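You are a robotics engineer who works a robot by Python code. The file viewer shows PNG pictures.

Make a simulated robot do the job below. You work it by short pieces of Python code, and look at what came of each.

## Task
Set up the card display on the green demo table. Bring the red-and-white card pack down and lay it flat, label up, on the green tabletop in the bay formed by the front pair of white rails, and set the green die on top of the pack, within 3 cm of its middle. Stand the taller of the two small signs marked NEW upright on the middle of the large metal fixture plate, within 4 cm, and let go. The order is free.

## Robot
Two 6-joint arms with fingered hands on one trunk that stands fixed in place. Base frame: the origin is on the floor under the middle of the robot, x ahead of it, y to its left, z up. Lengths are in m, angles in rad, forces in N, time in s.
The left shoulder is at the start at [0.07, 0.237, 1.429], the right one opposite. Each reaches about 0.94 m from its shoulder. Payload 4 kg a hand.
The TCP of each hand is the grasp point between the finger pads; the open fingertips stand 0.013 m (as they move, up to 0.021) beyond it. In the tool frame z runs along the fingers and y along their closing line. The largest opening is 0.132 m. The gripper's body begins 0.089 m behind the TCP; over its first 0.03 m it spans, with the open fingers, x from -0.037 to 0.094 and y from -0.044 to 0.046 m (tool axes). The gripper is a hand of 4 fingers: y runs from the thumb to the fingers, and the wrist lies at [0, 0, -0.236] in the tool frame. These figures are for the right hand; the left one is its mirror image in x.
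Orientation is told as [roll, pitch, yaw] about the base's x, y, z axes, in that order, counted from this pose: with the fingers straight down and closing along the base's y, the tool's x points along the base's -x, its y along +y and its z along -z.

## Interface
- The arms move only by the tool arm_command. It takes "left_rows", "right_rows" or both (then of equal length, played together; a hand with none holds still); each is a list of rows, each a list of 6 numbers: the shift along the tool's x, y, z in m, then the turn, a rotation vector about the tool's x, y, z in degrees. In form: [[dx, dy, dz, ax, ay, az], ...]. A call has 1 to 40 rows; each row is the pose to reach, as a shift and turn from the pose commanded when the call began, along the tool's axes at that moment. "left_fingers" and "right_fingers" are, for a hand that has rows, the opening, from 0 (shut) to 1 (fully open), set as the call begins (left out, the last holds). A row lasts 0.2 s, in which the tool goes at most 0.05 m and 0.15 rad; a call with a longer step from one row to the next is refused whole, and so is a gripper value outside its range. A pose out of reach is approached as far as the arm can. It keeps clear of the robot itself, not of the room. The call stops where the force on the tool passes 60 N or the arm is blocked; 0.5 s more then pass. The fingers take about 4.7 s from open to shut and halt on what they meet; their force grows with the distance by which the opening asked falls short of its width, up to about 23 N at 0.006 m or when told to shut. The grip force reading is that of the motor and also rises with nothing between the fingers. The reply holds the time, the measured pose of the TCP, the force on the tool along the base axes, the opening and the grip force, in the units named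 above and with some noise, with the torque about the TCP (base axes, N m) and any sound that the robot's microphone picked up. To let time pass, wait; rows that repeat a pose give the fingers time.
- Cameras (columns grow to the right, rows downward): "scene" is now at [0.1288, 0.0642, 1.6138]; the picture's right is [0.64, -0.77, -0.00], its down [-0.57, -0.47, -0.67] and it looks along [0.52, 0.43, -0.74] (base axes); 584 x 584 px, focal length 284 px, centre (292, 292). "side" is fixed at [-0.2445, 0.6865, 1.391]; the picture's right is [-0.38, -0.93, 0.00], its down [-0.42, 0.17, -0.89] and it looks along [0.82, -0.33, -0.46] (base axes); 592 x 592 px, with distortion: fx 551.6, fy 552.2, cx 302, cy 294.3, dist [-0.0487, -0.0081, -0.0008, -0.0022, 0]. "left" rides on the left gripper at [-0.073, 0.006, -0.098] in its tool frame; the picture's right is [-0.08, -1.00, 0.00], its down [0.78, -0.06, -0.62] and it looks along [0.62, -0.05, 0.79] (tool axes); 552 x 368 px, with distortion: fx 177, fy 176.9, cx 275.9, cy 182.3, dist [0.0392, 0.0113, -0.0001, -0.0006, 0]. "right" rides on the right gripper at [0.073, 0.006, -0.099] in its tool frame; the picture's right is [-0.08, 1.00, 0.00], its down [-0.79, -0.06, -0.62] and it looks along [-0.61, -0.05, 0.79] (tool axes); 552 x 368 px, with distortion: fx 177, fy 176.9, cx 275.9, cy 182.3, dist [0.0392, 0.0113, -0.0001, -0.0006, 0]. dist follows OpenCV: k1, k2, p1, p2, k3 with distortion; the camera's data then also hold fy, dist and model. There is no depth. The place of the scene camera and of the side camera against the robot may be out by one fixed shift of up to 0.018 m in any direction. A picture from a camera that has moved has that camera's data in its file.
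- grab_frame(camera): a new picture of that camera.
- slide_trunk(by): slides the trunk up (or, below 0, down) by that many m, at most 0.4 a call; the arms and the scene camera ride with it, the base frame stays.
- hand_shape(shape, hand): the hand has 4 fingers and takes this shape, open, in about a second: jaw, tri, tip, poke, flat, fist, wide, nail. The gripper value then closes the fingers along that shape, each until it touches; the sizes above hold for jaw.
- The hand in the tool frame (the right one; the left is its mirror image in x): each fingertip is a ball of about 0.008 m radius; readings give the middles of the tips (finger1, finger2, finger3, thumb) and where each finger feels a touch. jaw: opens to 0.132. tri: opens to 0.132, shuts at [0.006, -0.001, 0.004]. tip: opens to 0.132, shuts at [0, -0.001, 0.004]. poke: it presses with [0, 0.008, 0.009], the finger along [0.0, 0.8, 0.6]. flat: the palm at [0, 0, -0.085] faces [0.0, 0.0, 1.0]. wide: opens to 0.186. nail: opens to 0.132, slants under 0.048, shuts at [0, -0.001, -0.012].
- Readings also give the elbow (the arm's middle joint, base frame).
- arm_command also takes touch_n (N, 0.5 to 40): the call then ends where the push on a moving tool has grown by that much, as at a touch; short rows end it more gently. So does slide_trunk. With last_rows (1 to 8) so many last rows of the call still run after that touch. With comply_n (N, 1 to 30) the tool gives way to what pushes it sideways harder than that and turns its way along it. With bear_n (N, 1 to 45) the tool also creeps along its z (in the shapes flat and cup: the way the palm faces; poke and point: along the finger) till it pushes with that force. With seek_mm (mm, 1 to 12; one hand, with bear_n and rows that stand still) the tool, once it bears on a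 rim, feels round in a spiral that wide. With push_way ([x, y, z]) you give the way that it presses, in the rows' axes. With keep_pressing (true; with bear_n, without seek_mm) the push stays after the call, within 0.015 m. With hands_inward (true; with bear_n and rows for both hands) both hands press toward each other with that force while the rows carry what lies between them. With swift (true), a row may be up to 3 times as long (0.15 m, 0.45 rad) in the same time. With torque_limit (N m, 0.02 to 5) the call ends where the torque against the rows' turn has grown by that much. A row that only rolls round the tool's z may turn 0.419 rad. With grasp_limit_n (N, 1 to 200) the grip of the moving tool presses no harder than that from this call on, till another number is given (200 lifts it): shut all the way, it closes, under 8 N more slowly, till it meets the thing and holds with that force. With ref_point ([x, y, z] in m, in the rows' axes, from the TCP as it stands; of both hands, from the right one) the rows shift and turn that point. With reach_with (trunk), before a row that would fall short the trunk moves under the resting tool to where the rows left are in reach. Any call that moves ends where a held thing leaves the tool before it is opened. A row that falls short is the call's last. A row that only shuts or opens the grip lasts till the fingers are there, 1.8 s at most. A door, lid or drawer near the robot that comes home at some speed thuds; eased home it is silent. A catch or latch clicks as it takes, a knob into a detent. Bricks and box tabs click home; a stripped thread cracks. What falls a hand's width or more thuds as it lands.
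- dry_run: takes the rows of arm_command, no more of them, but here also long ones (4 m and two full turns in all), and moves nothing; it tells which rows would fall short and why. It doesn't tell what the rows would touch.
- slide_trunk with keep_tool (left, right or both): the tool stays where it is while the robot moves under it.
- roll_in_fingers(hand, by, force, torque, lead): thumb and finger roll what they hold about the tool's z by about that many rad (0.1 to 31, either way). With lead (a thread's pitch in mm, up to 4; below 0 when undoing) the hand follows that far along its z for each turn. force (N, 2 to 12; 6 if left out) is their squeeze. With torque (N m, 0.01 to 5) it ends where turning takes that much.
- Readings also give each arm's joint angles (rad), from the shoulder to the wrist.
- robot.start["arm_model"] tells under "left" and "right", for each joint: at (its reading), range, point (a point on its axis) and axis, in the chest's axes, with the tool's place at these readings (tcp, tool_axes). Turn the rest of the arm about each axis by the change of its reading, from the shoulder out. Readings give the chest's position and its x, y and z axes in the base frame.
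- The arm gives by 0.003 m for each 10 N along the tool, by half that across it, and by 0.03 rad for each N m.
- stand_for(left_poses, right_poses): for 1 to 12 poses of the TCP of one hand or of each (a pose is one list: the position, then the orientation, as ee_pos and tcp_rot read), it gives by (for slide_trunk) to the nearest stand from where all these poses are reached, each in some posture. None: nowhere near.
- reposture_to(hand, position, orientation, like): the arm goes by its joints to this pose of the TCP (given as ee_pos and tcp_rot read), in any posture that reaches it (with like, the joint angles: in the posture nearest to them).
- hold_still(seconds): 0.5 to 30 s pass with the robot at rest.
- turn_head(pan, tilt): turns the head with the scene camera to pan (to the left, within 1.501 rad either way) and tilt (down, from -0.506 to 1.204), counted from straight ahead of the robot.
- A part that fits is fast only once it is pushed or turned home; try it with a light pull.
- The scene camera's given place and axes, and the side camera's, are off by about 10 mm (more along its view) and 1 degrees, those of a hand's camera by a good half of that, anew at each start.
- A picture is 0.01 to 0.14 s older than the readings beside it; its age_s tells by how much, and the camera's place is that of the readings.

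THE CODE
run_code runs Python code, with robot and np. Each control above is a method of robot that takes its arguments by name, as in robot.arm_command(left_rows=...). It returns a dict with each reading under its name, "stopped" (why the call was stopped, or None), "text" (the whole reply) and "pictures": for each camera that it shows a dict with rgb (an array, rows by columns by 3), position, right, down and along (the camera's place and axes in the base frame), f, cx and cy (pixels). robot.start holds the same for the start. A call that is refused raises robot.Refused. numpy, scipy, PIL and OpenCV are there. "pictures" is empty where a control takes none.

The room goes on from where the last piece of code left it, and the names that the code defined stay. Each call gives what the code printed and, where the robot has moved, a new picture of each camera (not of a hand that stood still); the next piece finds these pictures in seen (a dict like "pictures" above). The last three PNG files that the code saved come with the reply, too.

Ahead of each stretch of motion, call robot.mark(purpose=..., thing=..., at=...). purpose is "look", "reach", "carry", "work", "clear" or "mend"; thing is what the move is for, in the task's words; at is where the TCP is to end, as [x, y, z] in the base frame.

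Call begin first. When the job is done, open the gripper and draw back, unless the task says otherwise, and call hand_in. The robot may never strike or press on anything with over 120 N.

Request:
begin()

```text
The code runs in /workdir/runs/start0.
clock: 0.0
left_ee_pos: [0.6991, 0.2352, 1.1112]
left_tcp_rot: [-0.001, 0.0, 0.0]
left_contact_force: [-1.0, -0.4, -0.3]
left_wrist_torque: [-0.02, 0.01, 0.0]
left_gripper_width: 0.1315
left_grasp_force: 0.1
left_shape: jaw
left_fingertips: [[-0.0223, 0.0743, 0.0057], [-0.0005, 0.0745, 0.0046], [0.0232, 0.0734, 0.0047], [0.0001, -0.0757, 0.004]]
left_joint angles: [0.92, 0.0, 0.0, 1.072, 0.0, -1.991, 1.571]
left_elbow: [0.3751, 0.2392, 1.2328]
right_ee_pos: [0.6991, -0.2364, 1.111]
right_tcp_rot: [-0.001, 0.001, 0.0]
right_contact_force: [-0.1, 0.2, -0.1]
right_wrist_torque: [-0.01, 0.01, 0.02]
right_gripper_width: 0.1322
right_grasp_force: 0.0
right_shape: jaw
right_fingertips: [[0.0226, 0.0744, 0.0055], [-0.0005, 0.0737, 0.0044], [-0.0232, 0.0744, 0.0055], [0.0, -0.0749, 0.0044]]
right_joint angles: [0.92, 0.0, 0.0, 1.073, 0.0, -1.993, -1.571]
right_elbow: [0.3773, -0.2356, 1.2368]
trunk travel left (down, up): [-0.911, 0.029]
chest position: [0.001, 0.0, 1.4277]
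chest axes: [[1.0, 0.0001, -0.0004], [-0.0001, 1.0, 0.0], [0.0004, 0.0, 1.0]]
head pan, tilt: [0.688, 0.836]
at 0 s; pictures: scene, right, left, side
```

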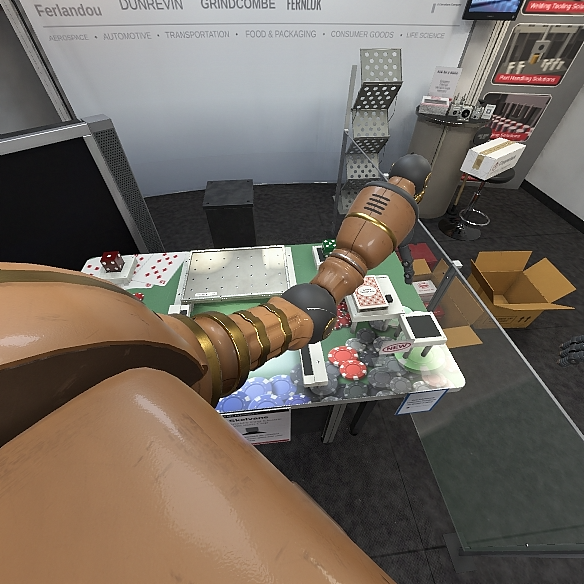

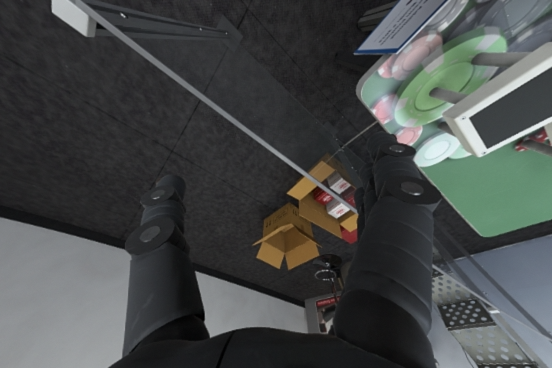

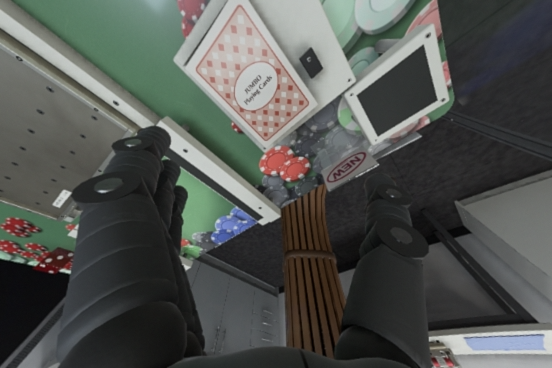

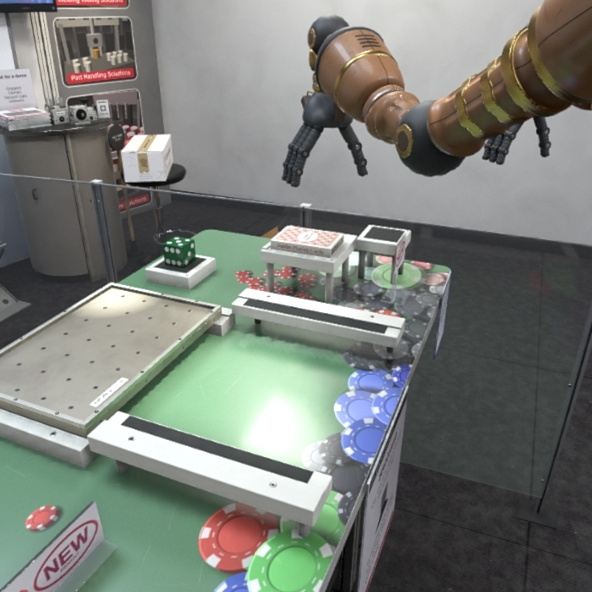

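```python
import numpy as np, cv2
from PIL import Image
S=robot.start
print(S.keys())
for k,p in S['pictures'].items():
    print(k,{a:(b if a!='rgb' else b.shape) for a,b in p.items()})
print(S['arm_model'])
def save(p,name,box=None,s=2):
    im=Image.fromarray(p['rgb'] if isinstance(p,dict) else p)
    if box: im=im.crop(box)
    im=im.resize((int(im.width*s),int(im.height*s)),Image.LANCZOS); im.save(name)
save(S['pictures']['scene'],'a.png',s=2.4)
save(S['pictures']['side'],'b.png',s=2.4)
save(S['pictures']['left'],'c.png',s=2.4)
```

```text
dict_keys(['stopped', 'text', 'clock', 'left_ee_pos', 'left_tcp_rot', 'left_contact_force', 'left_wrist_torque', 'left_gripper_width', 'left_grasp_force', 'left_shape', 'left_fingertips', 'left_joint angles', 'left_elbow', 'right_ee_pos', 'right_tcp_rot', 'right_contact_force', 'right_wrist_torque', 'right_gripper_width', 'right_grasp_force', 'right_shape', 'right_fingertips', 'right_joint angles', 'right_elbow', 'trunk travel left (down, up)', 'chest position', 'chest axes', 'head pan, tilt', 'pictures', 'arm_model'])
scene {'position': array([0.1288, 0.0642, 1.6138]), 'right': array([ 6.351e-01, -7.724e-01, -3.000e-04]), 'down': array([-0.573 , -0.4709, -0.6707]), 'along': array([ 0.5179,  0.4261, -0.7417]), 'f': 284.2, 'cx': 292.0, 'cy': 292.0, 'age_s': 0.037, 'rgb': (584, 584, 3)}
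right {'position': array([ 0.6263, -0.2302,  1.2083]), 'right': array([ 7.71e-02,  9.97e-01, -1.00e-04]), 'down': array([ 0.7852, -0.0607,  0.6162]), 'along': array([ 0.6144, -0.0476, -0.7876]), 'f': 177.0, 'cx': 275.9, 'cy': 182.3, 'fy': 176.9, 'dist': array([ 0.0392,  0.0113, -0.0001, -0.0006,  0.    ]), 'model': 'radial', 'age_s': 0.038, 'rgb': (368, 552, 3)}
left {'position': array([0.7736, 0.2423, 1.21  ]), 'right': array([ 0.0768, -0.9971,  0.0012]), 'down': array([-0.7847, -0.0597,  0.6169]), 'along': array([-0.6151, -0.0484, -0.787 ]), 'f': 177.0, 'cx': 275.9, 'cy': 182.3, 'fy': 176.9, 'dist': array([ 0.0392,  0.0113, -0.0001, -0.0006,  0.    ]), 'model': 'radial', 'age_s': 0.033, 'rgb': (368, 552, 3)}
side {'position': array([-0.2445,  0.6865,  1.391 ]), 'right': array([-0.3761, -0.9266,  0.    ]), 'down': array([-0.4236,  0.172 , -0.8894]), 'along': array([ 0.8241, -0.3345, -0.4572]), 'f': 551.6, 'cx': 302.0, 'cy': 294.3, 'fy': 552.2, 'dist': array([-0.0487, -0.0081, -0.0008, -0.0022,  0.    ]), 'model': 'radial', 'age_s': 0.116, 'rgb': (592, 592, 3)}
{'left': {'at': [0.92031, 0.0, 0.0, 1.07181, 0.0, -1.99194, 1.57097], 'range': [[-1.15192, 2.96706], [-0.40143, 2.56563], [0.0, 0.0], [0.03491, 2.51327], [-2.86234, 2.86234], [-2.00713, 2.00713], [-3.00197, 3.00197]], 'point': [[0.0694, 0.1638, 0.0003], [0.0694, 0.2367, 0.0003], [0.155, 0.2367, -0.0648], [0.3736, 0.2367, -0.1917], [0.4862, 0.2367, -0.1755], [0.6981, 0.2367, -0.0805], [0.6981, 0.2367, -0.1355]], 'axis': [[0.0, -1.0, 0.0], [0.6053, 0.0, 0.796], [0.0, 0.0, 0.0], [0.0, -1.0, 0.0], [-0.9124, 0.0, -0.4093], [0.0, -1.0, 0.0], [-0.0005, 0.0, 1.0]], 'slides': [False, False, False, False, False, False, False], 'tcp': [0.6982, 0.2367, -0.3168], 'tool_axes': [[-1.0, -0.0001, -0.0005], [-0.0001, 1.0, 0.0], [0.0005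, 0.0, -1.0]]}, 'right': {'at': [0.92049, 0.0, 0.0, 1.07268, -0.00017, -1.99299, -1.5708], 'range': [[-1.15192, 2.96706], [-0.40143, 2.56563], [0.0, 0.0], [0.03491, 2.51327], [-2.86234, 2.86234], [-2.00713, 2.00713], [-3.00197, 3.00197]], 'point': [[0.0694, -0.1638, 0.0003], [0.0694, -0.2367, 0.0003], [0.155, -0.2367, -0.0648], [0.3737, -0.2367, -0.1917], [0.4862, -0.2367, -0.1754], [0.698, -0.2367, -0.0801], [0.6981, -0.2368, -0.1351]], 'axis': [[0.0, -1.0, 0.0], [-0.6051, 0.0, -0.7961], [0.0, 0.0, 0.0], [0.0, -1.0, 0.0], [0.912, 0.0, 0.4102], [-0.0001, -1.0, 0.0001], [0.0004, -0.0001, -1.0]], 'slides': [False, False, False, False, False, False, False], 'tcp': [0.6981, -0.2368, -0.3164], 'tool_axes': [[-1.0, 0.0, -0.0004], [0.0, 1.0, -0.0001], [0.0004, -0.0001, -1.0]]}}
at 0 s; pictures: a.png, b.png, c.png
```

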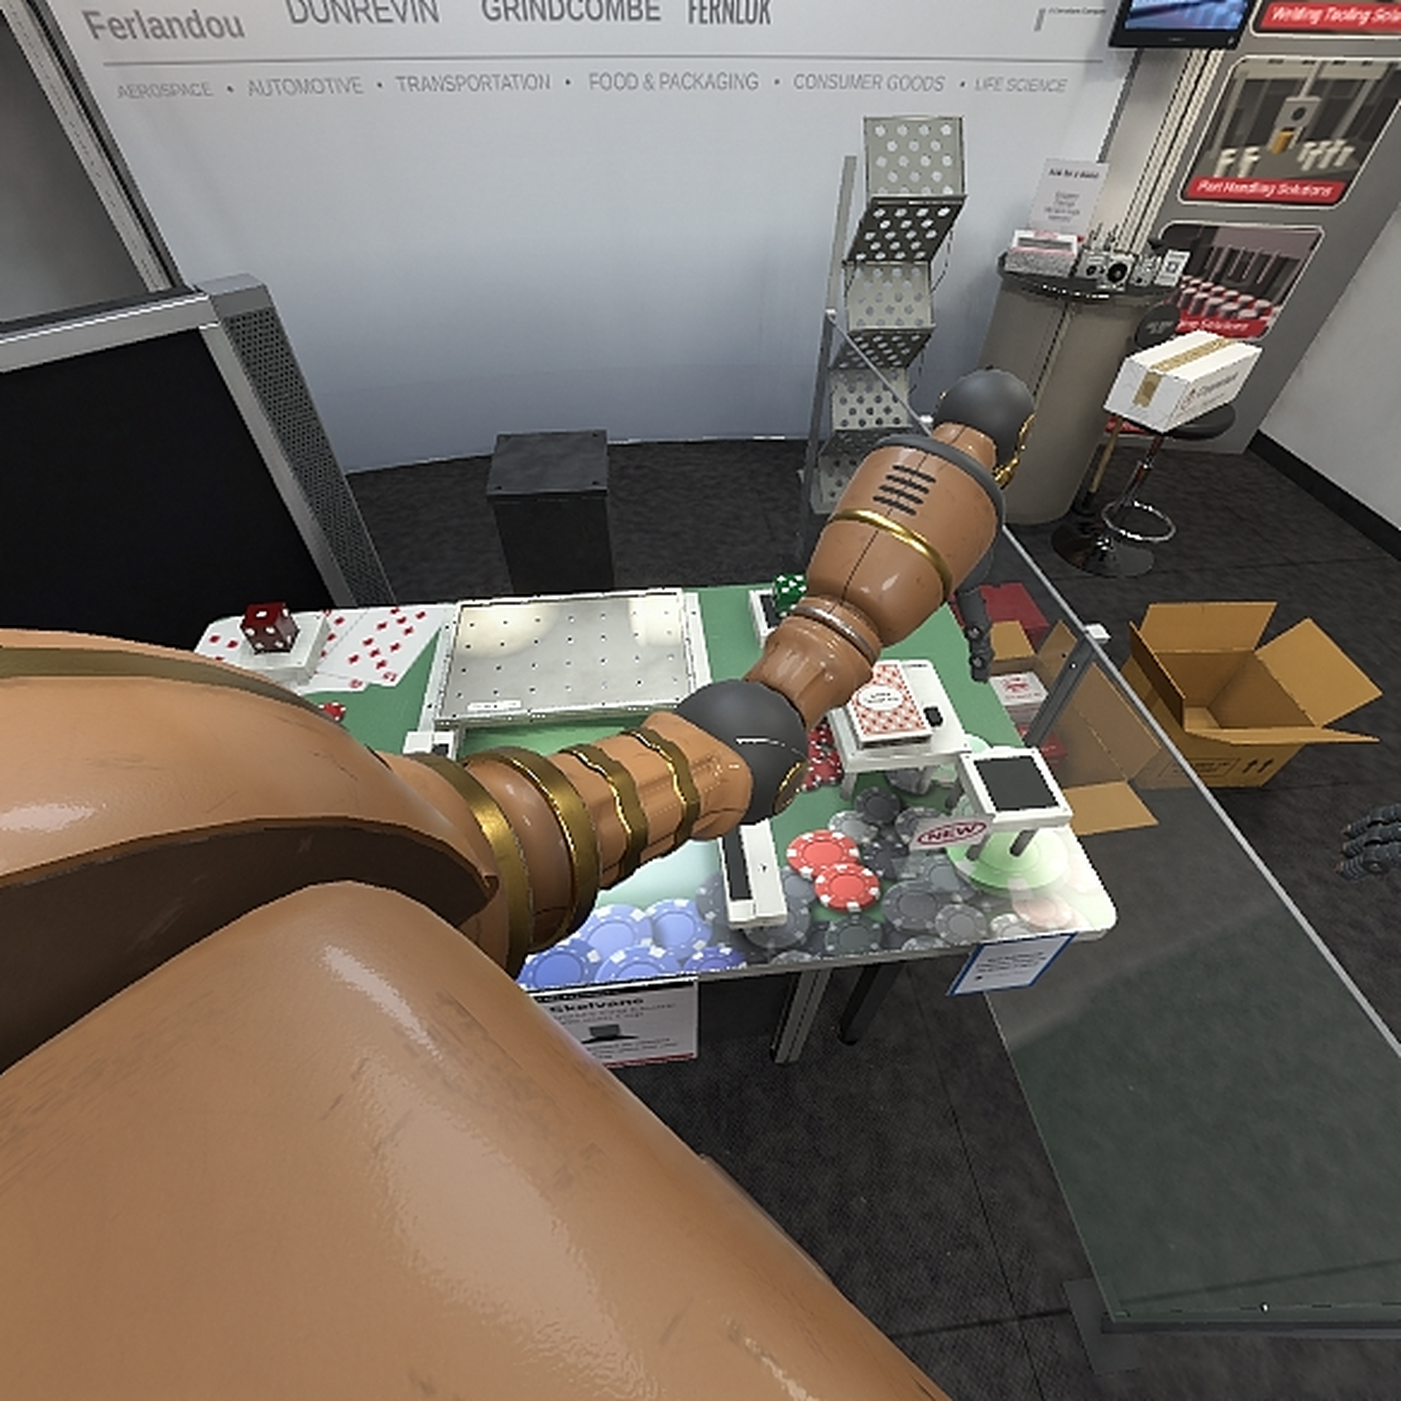

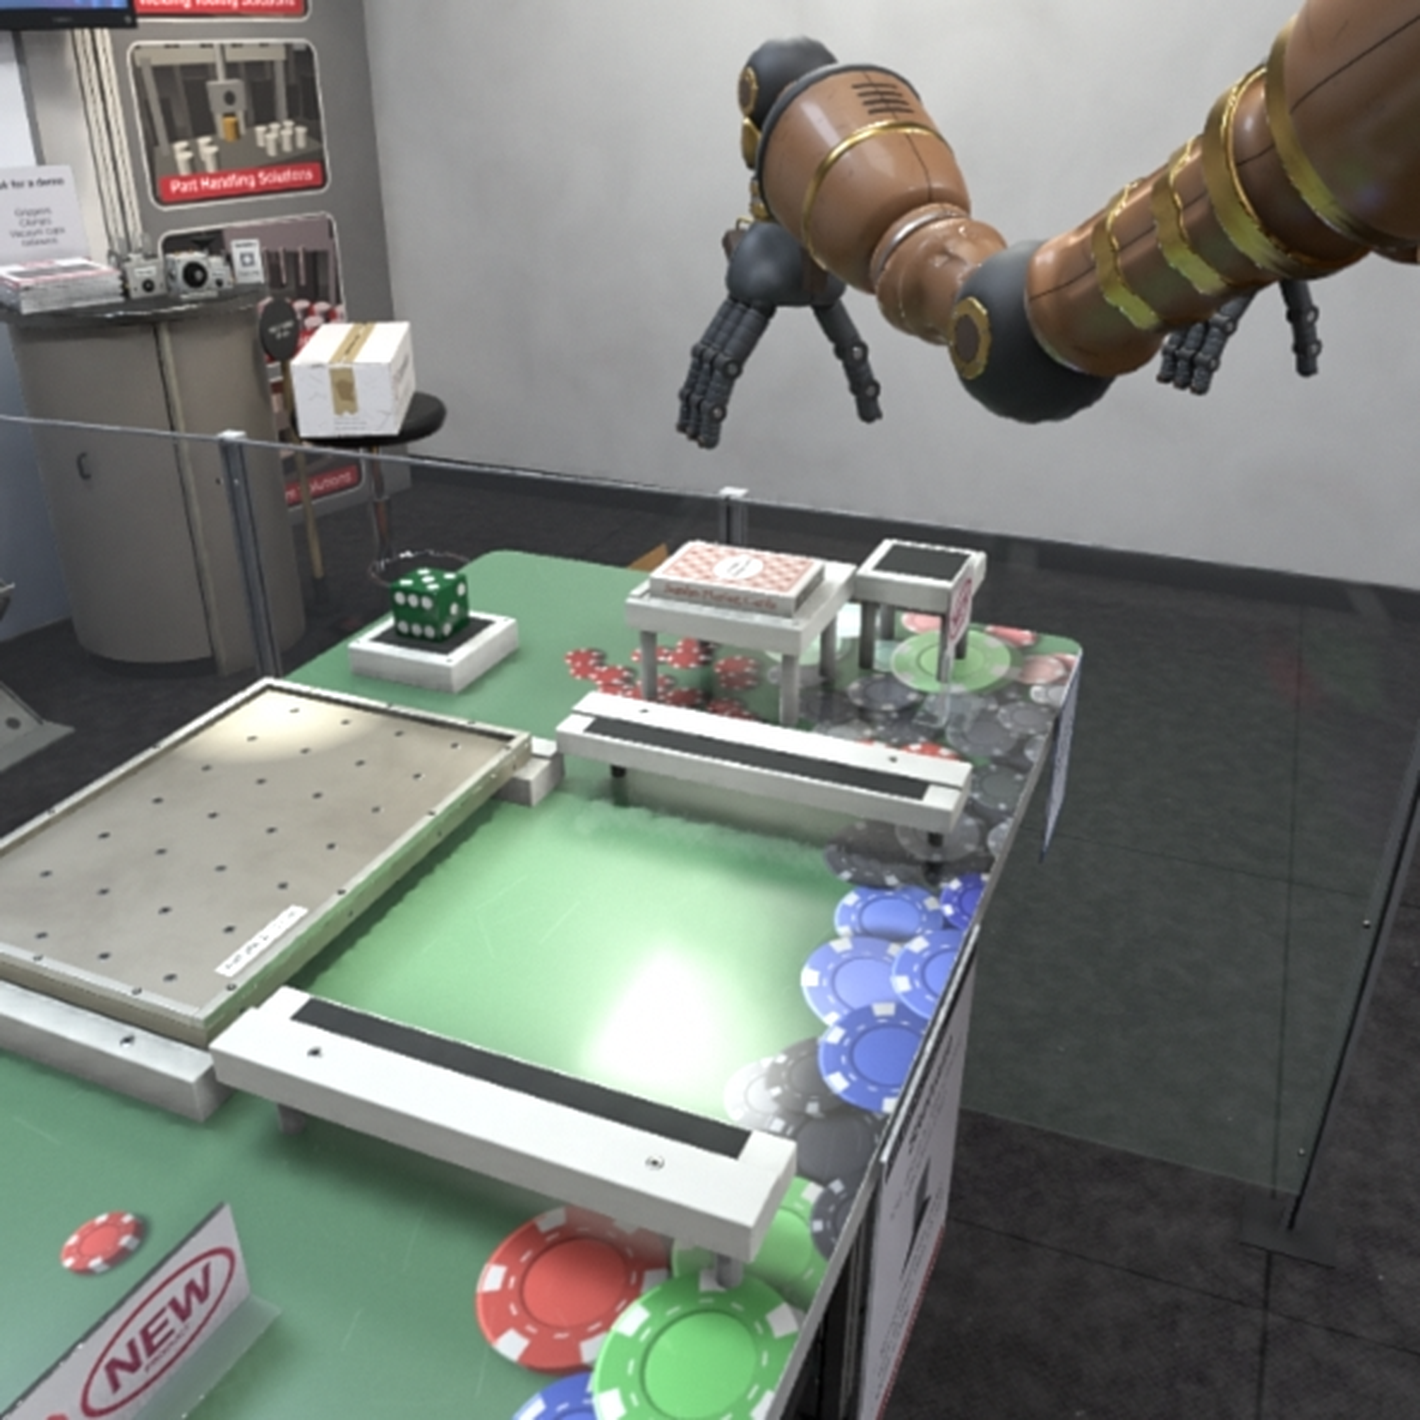

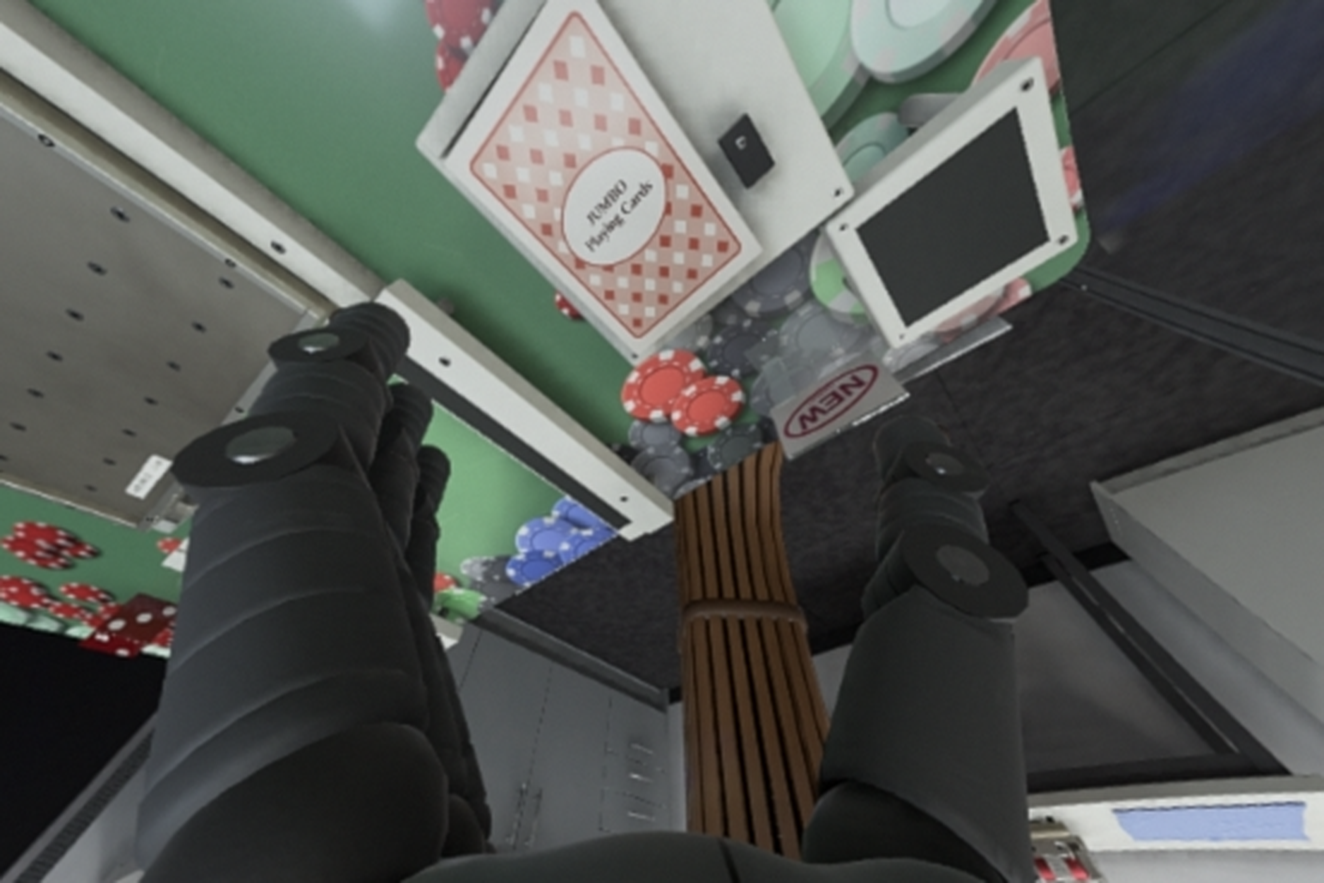

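```python
P0=S['pictures']
def grid(p,name,box,s=6,step=10):
    im=Image.fromarray(p['rgb'] if isinstance(p,dict) else p).crop(box)
    im=np.array(im.resize((int(im.width*s),int(im.height*s)),Image.BICUBIC)).copy()
    x0,y0,x1,y1=box
    for x in range((x0//step+1)*step,x1,step):
        X=int((x-x0+0.5)*s); cv2.line(im,(X,0),(X,10),(255,255,0),1); cv2.putText(im,str(x),(X-12,22),cv2.FONT_HERSHEY_SIMPLEX,0.38,(255,255,0),1)
        for y in range((y0//step+1)*step,y1,step):
            Y=int((y-y0+0.5)*s); cv2.circle(im,(X,Y),1,(0,255,255),-1)
    for y in range((y0//step+1)*step,y1,step):
        Y=int((y-y0+0.5)*s); cv2.line(im,(0,Y),(10,Y),(255,255,0),1); cv2.putText(im,str(y),(12,Y+4),cv2.FONT_HERSHEY_SIMPLEX,0.38,(255,255,0),1)
    Image.fromarray(im).save(name)
def avg(cam,n=6):
    fr=[robot.grab_frame(camera=cam)['pictures'][cam] for i in range(n)]
    p=dict(fr[-1]); p['rgb']=np.mean([f['rgb'].astype(float) for f in fr],0).round().astype(np.uint8)
    for k in ['position','right','down','along']: p[k]=np.mean([f[k] for f in fr],0)
    return p
A0={c:avg(c) for c in ['scene','side','left','right']}
grid(A0['scene'],'a.png',(330,260,470,400),s=9)
grid(A0['side'],'b.png',(250,200,460,340),s=7)
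grid(A0['left'],'c.png',(160,0,460,210),s=5)
```

```text
at 0 s; pictures: a.png, b.png, c.png
```

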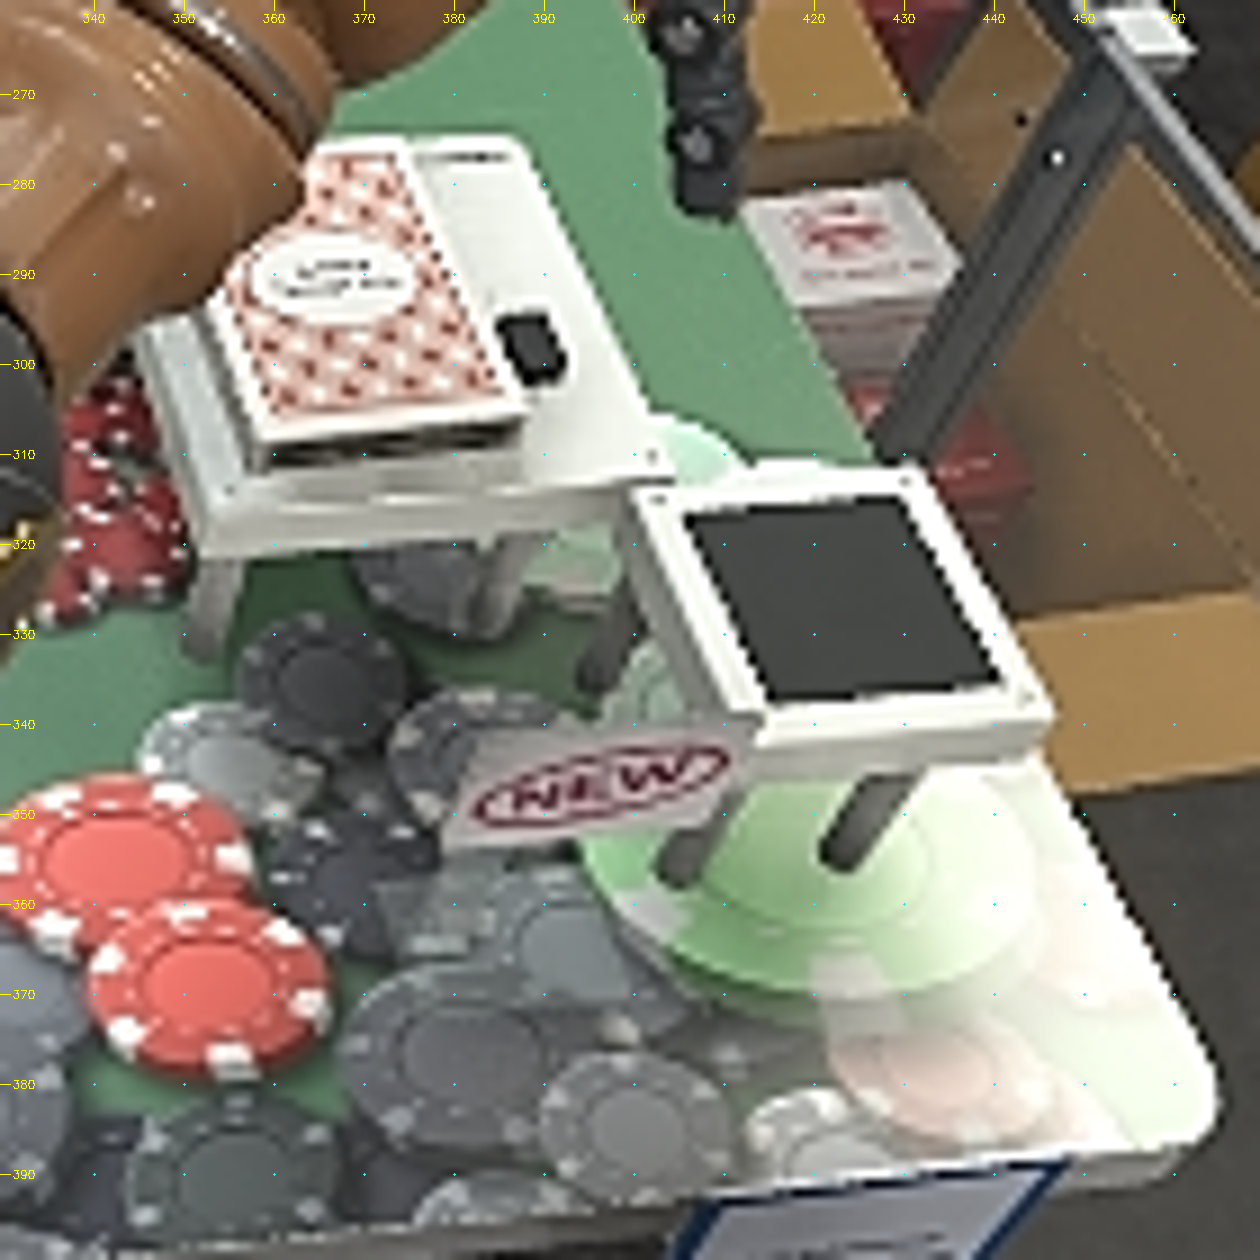

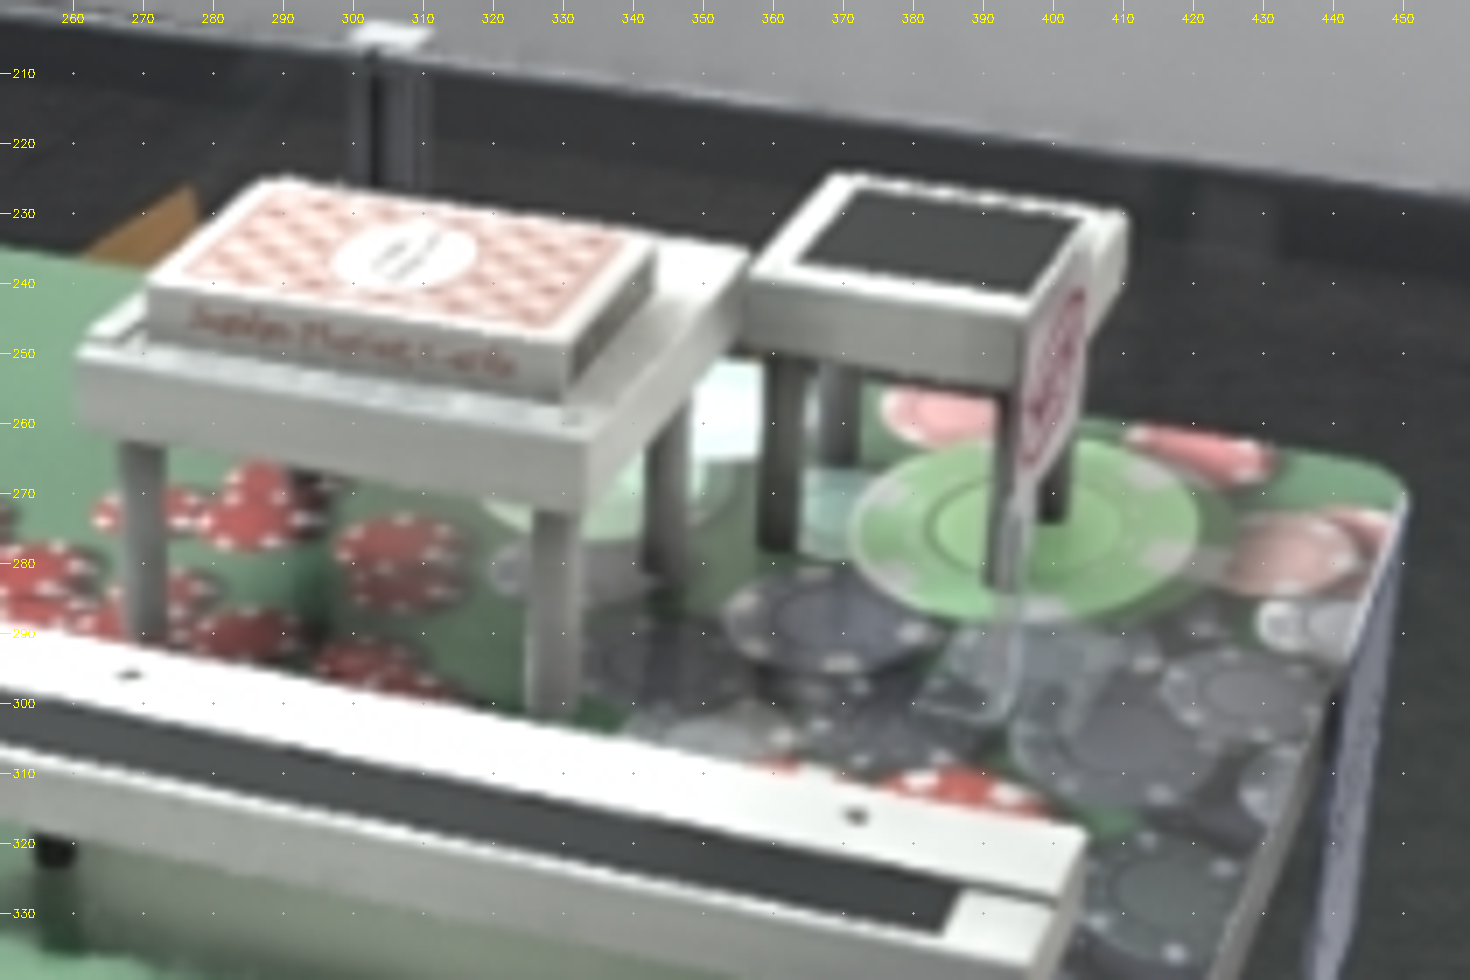

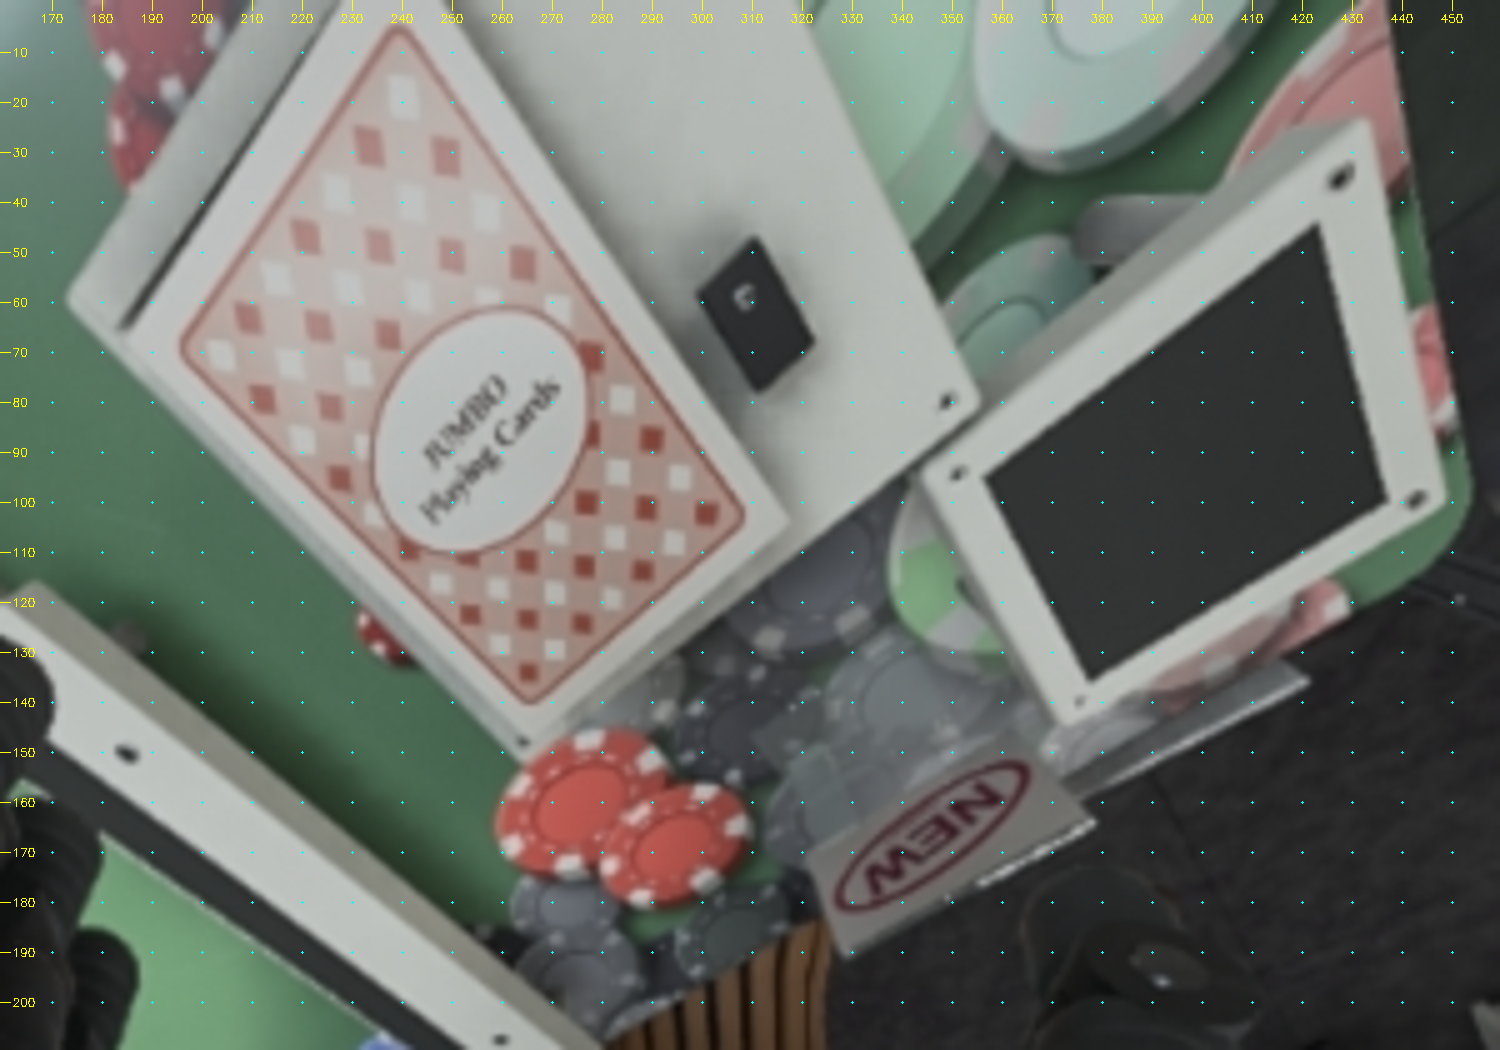

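```python
grid(A0['side'],'a.png',(0,210,260,480),s=5.5)
grid(A0['scene'],'b.png',(160,225,360,345),s=7.5)
grid(A0['right'],'c.png',(340,0,552,250),s=5.5)
```

```text
at 0 s; pictures: a.png, b.png, c.png
```

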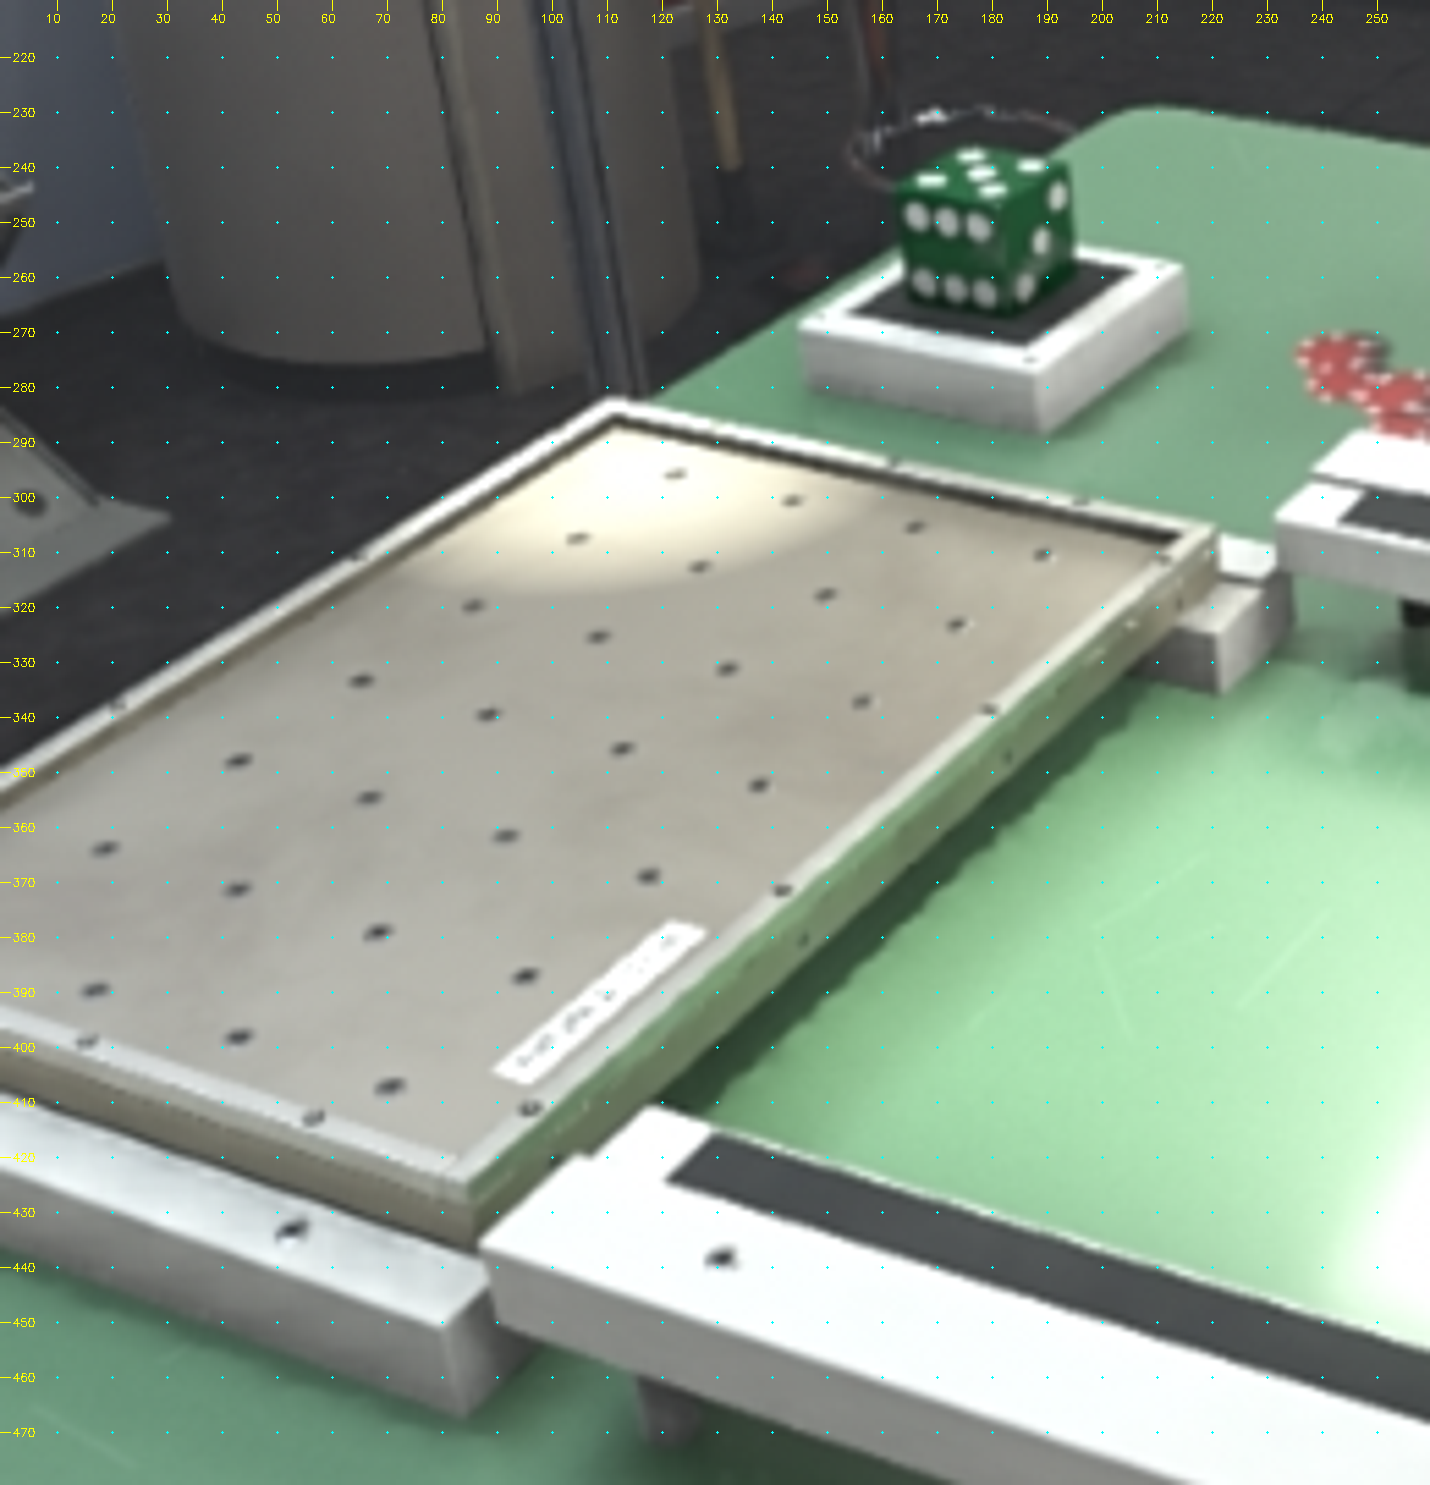

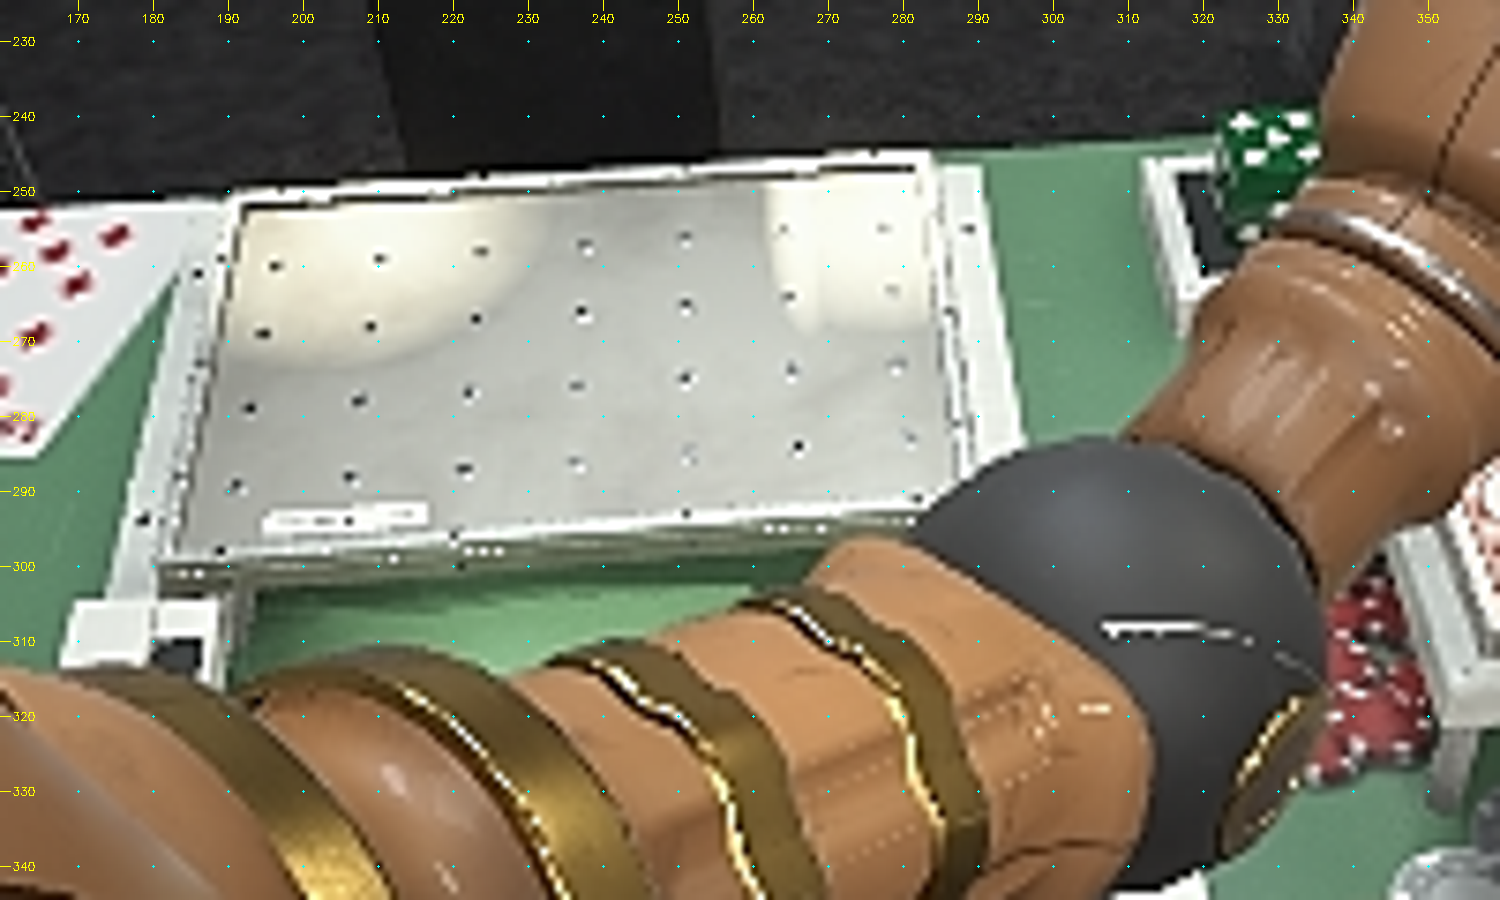

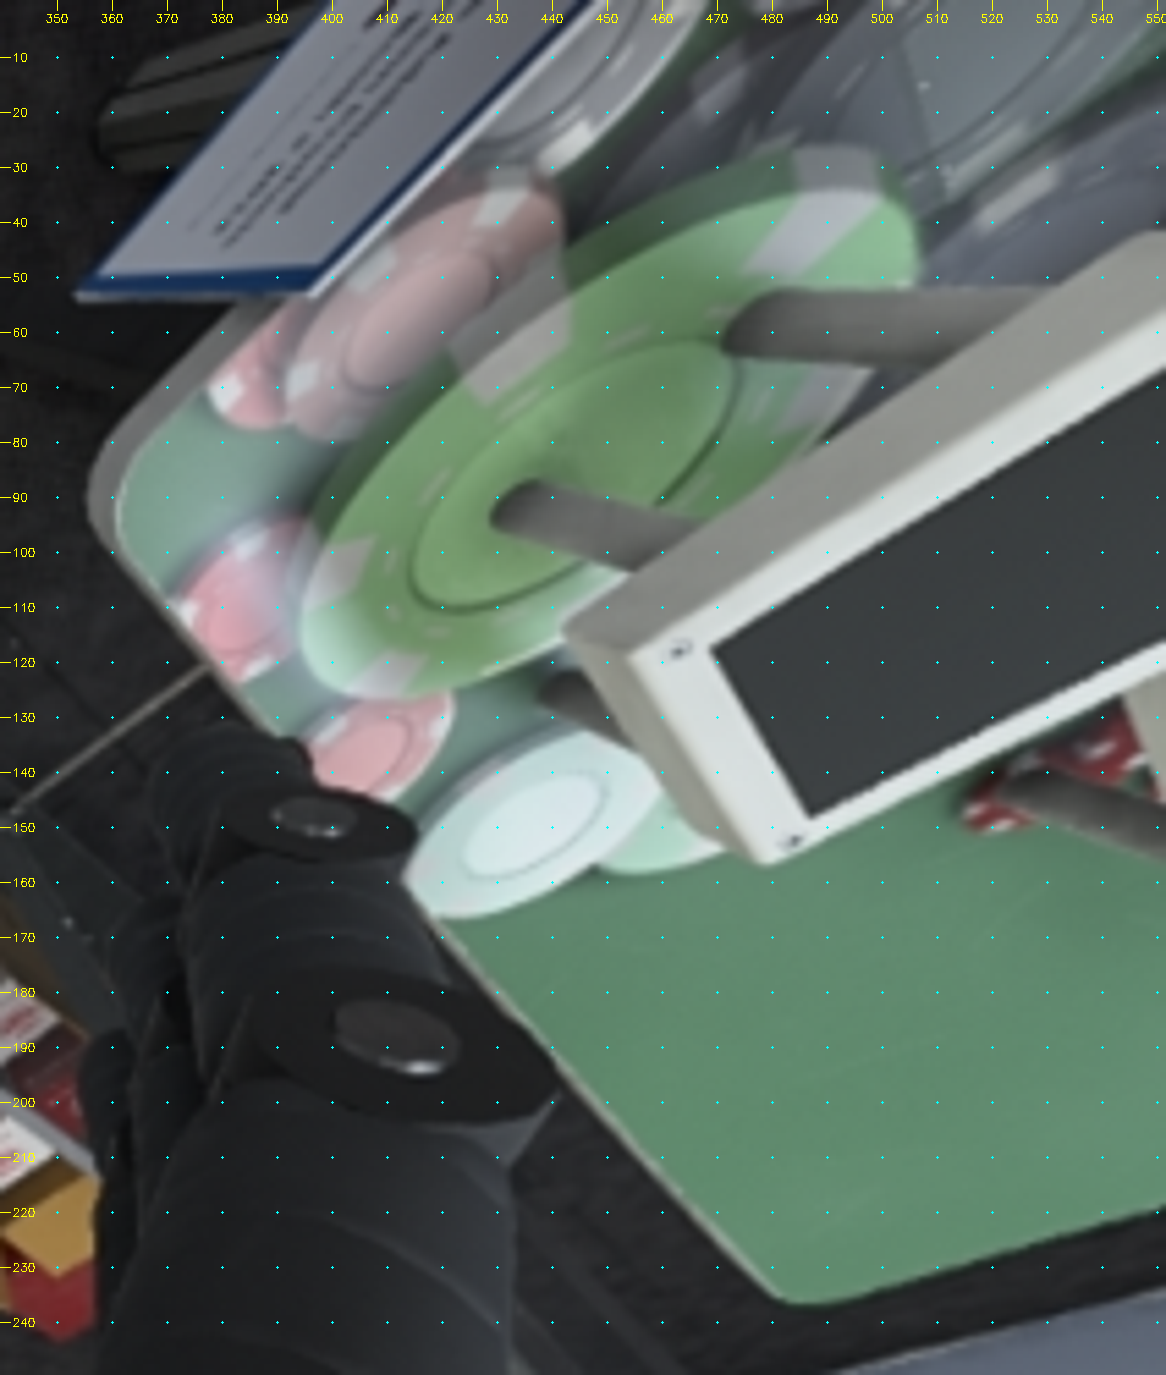

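```python
grid(A0['side'],'a.png',(0,400,360,592),s=4)
grid(A0['side'],'b.png',(270,90,570,200),s=5)
grid(A0['scene'],'c.png',(210,330,400,440),s=7.5)
```

```text
at 0 s; pictures: a.png, b.png, c.png
```

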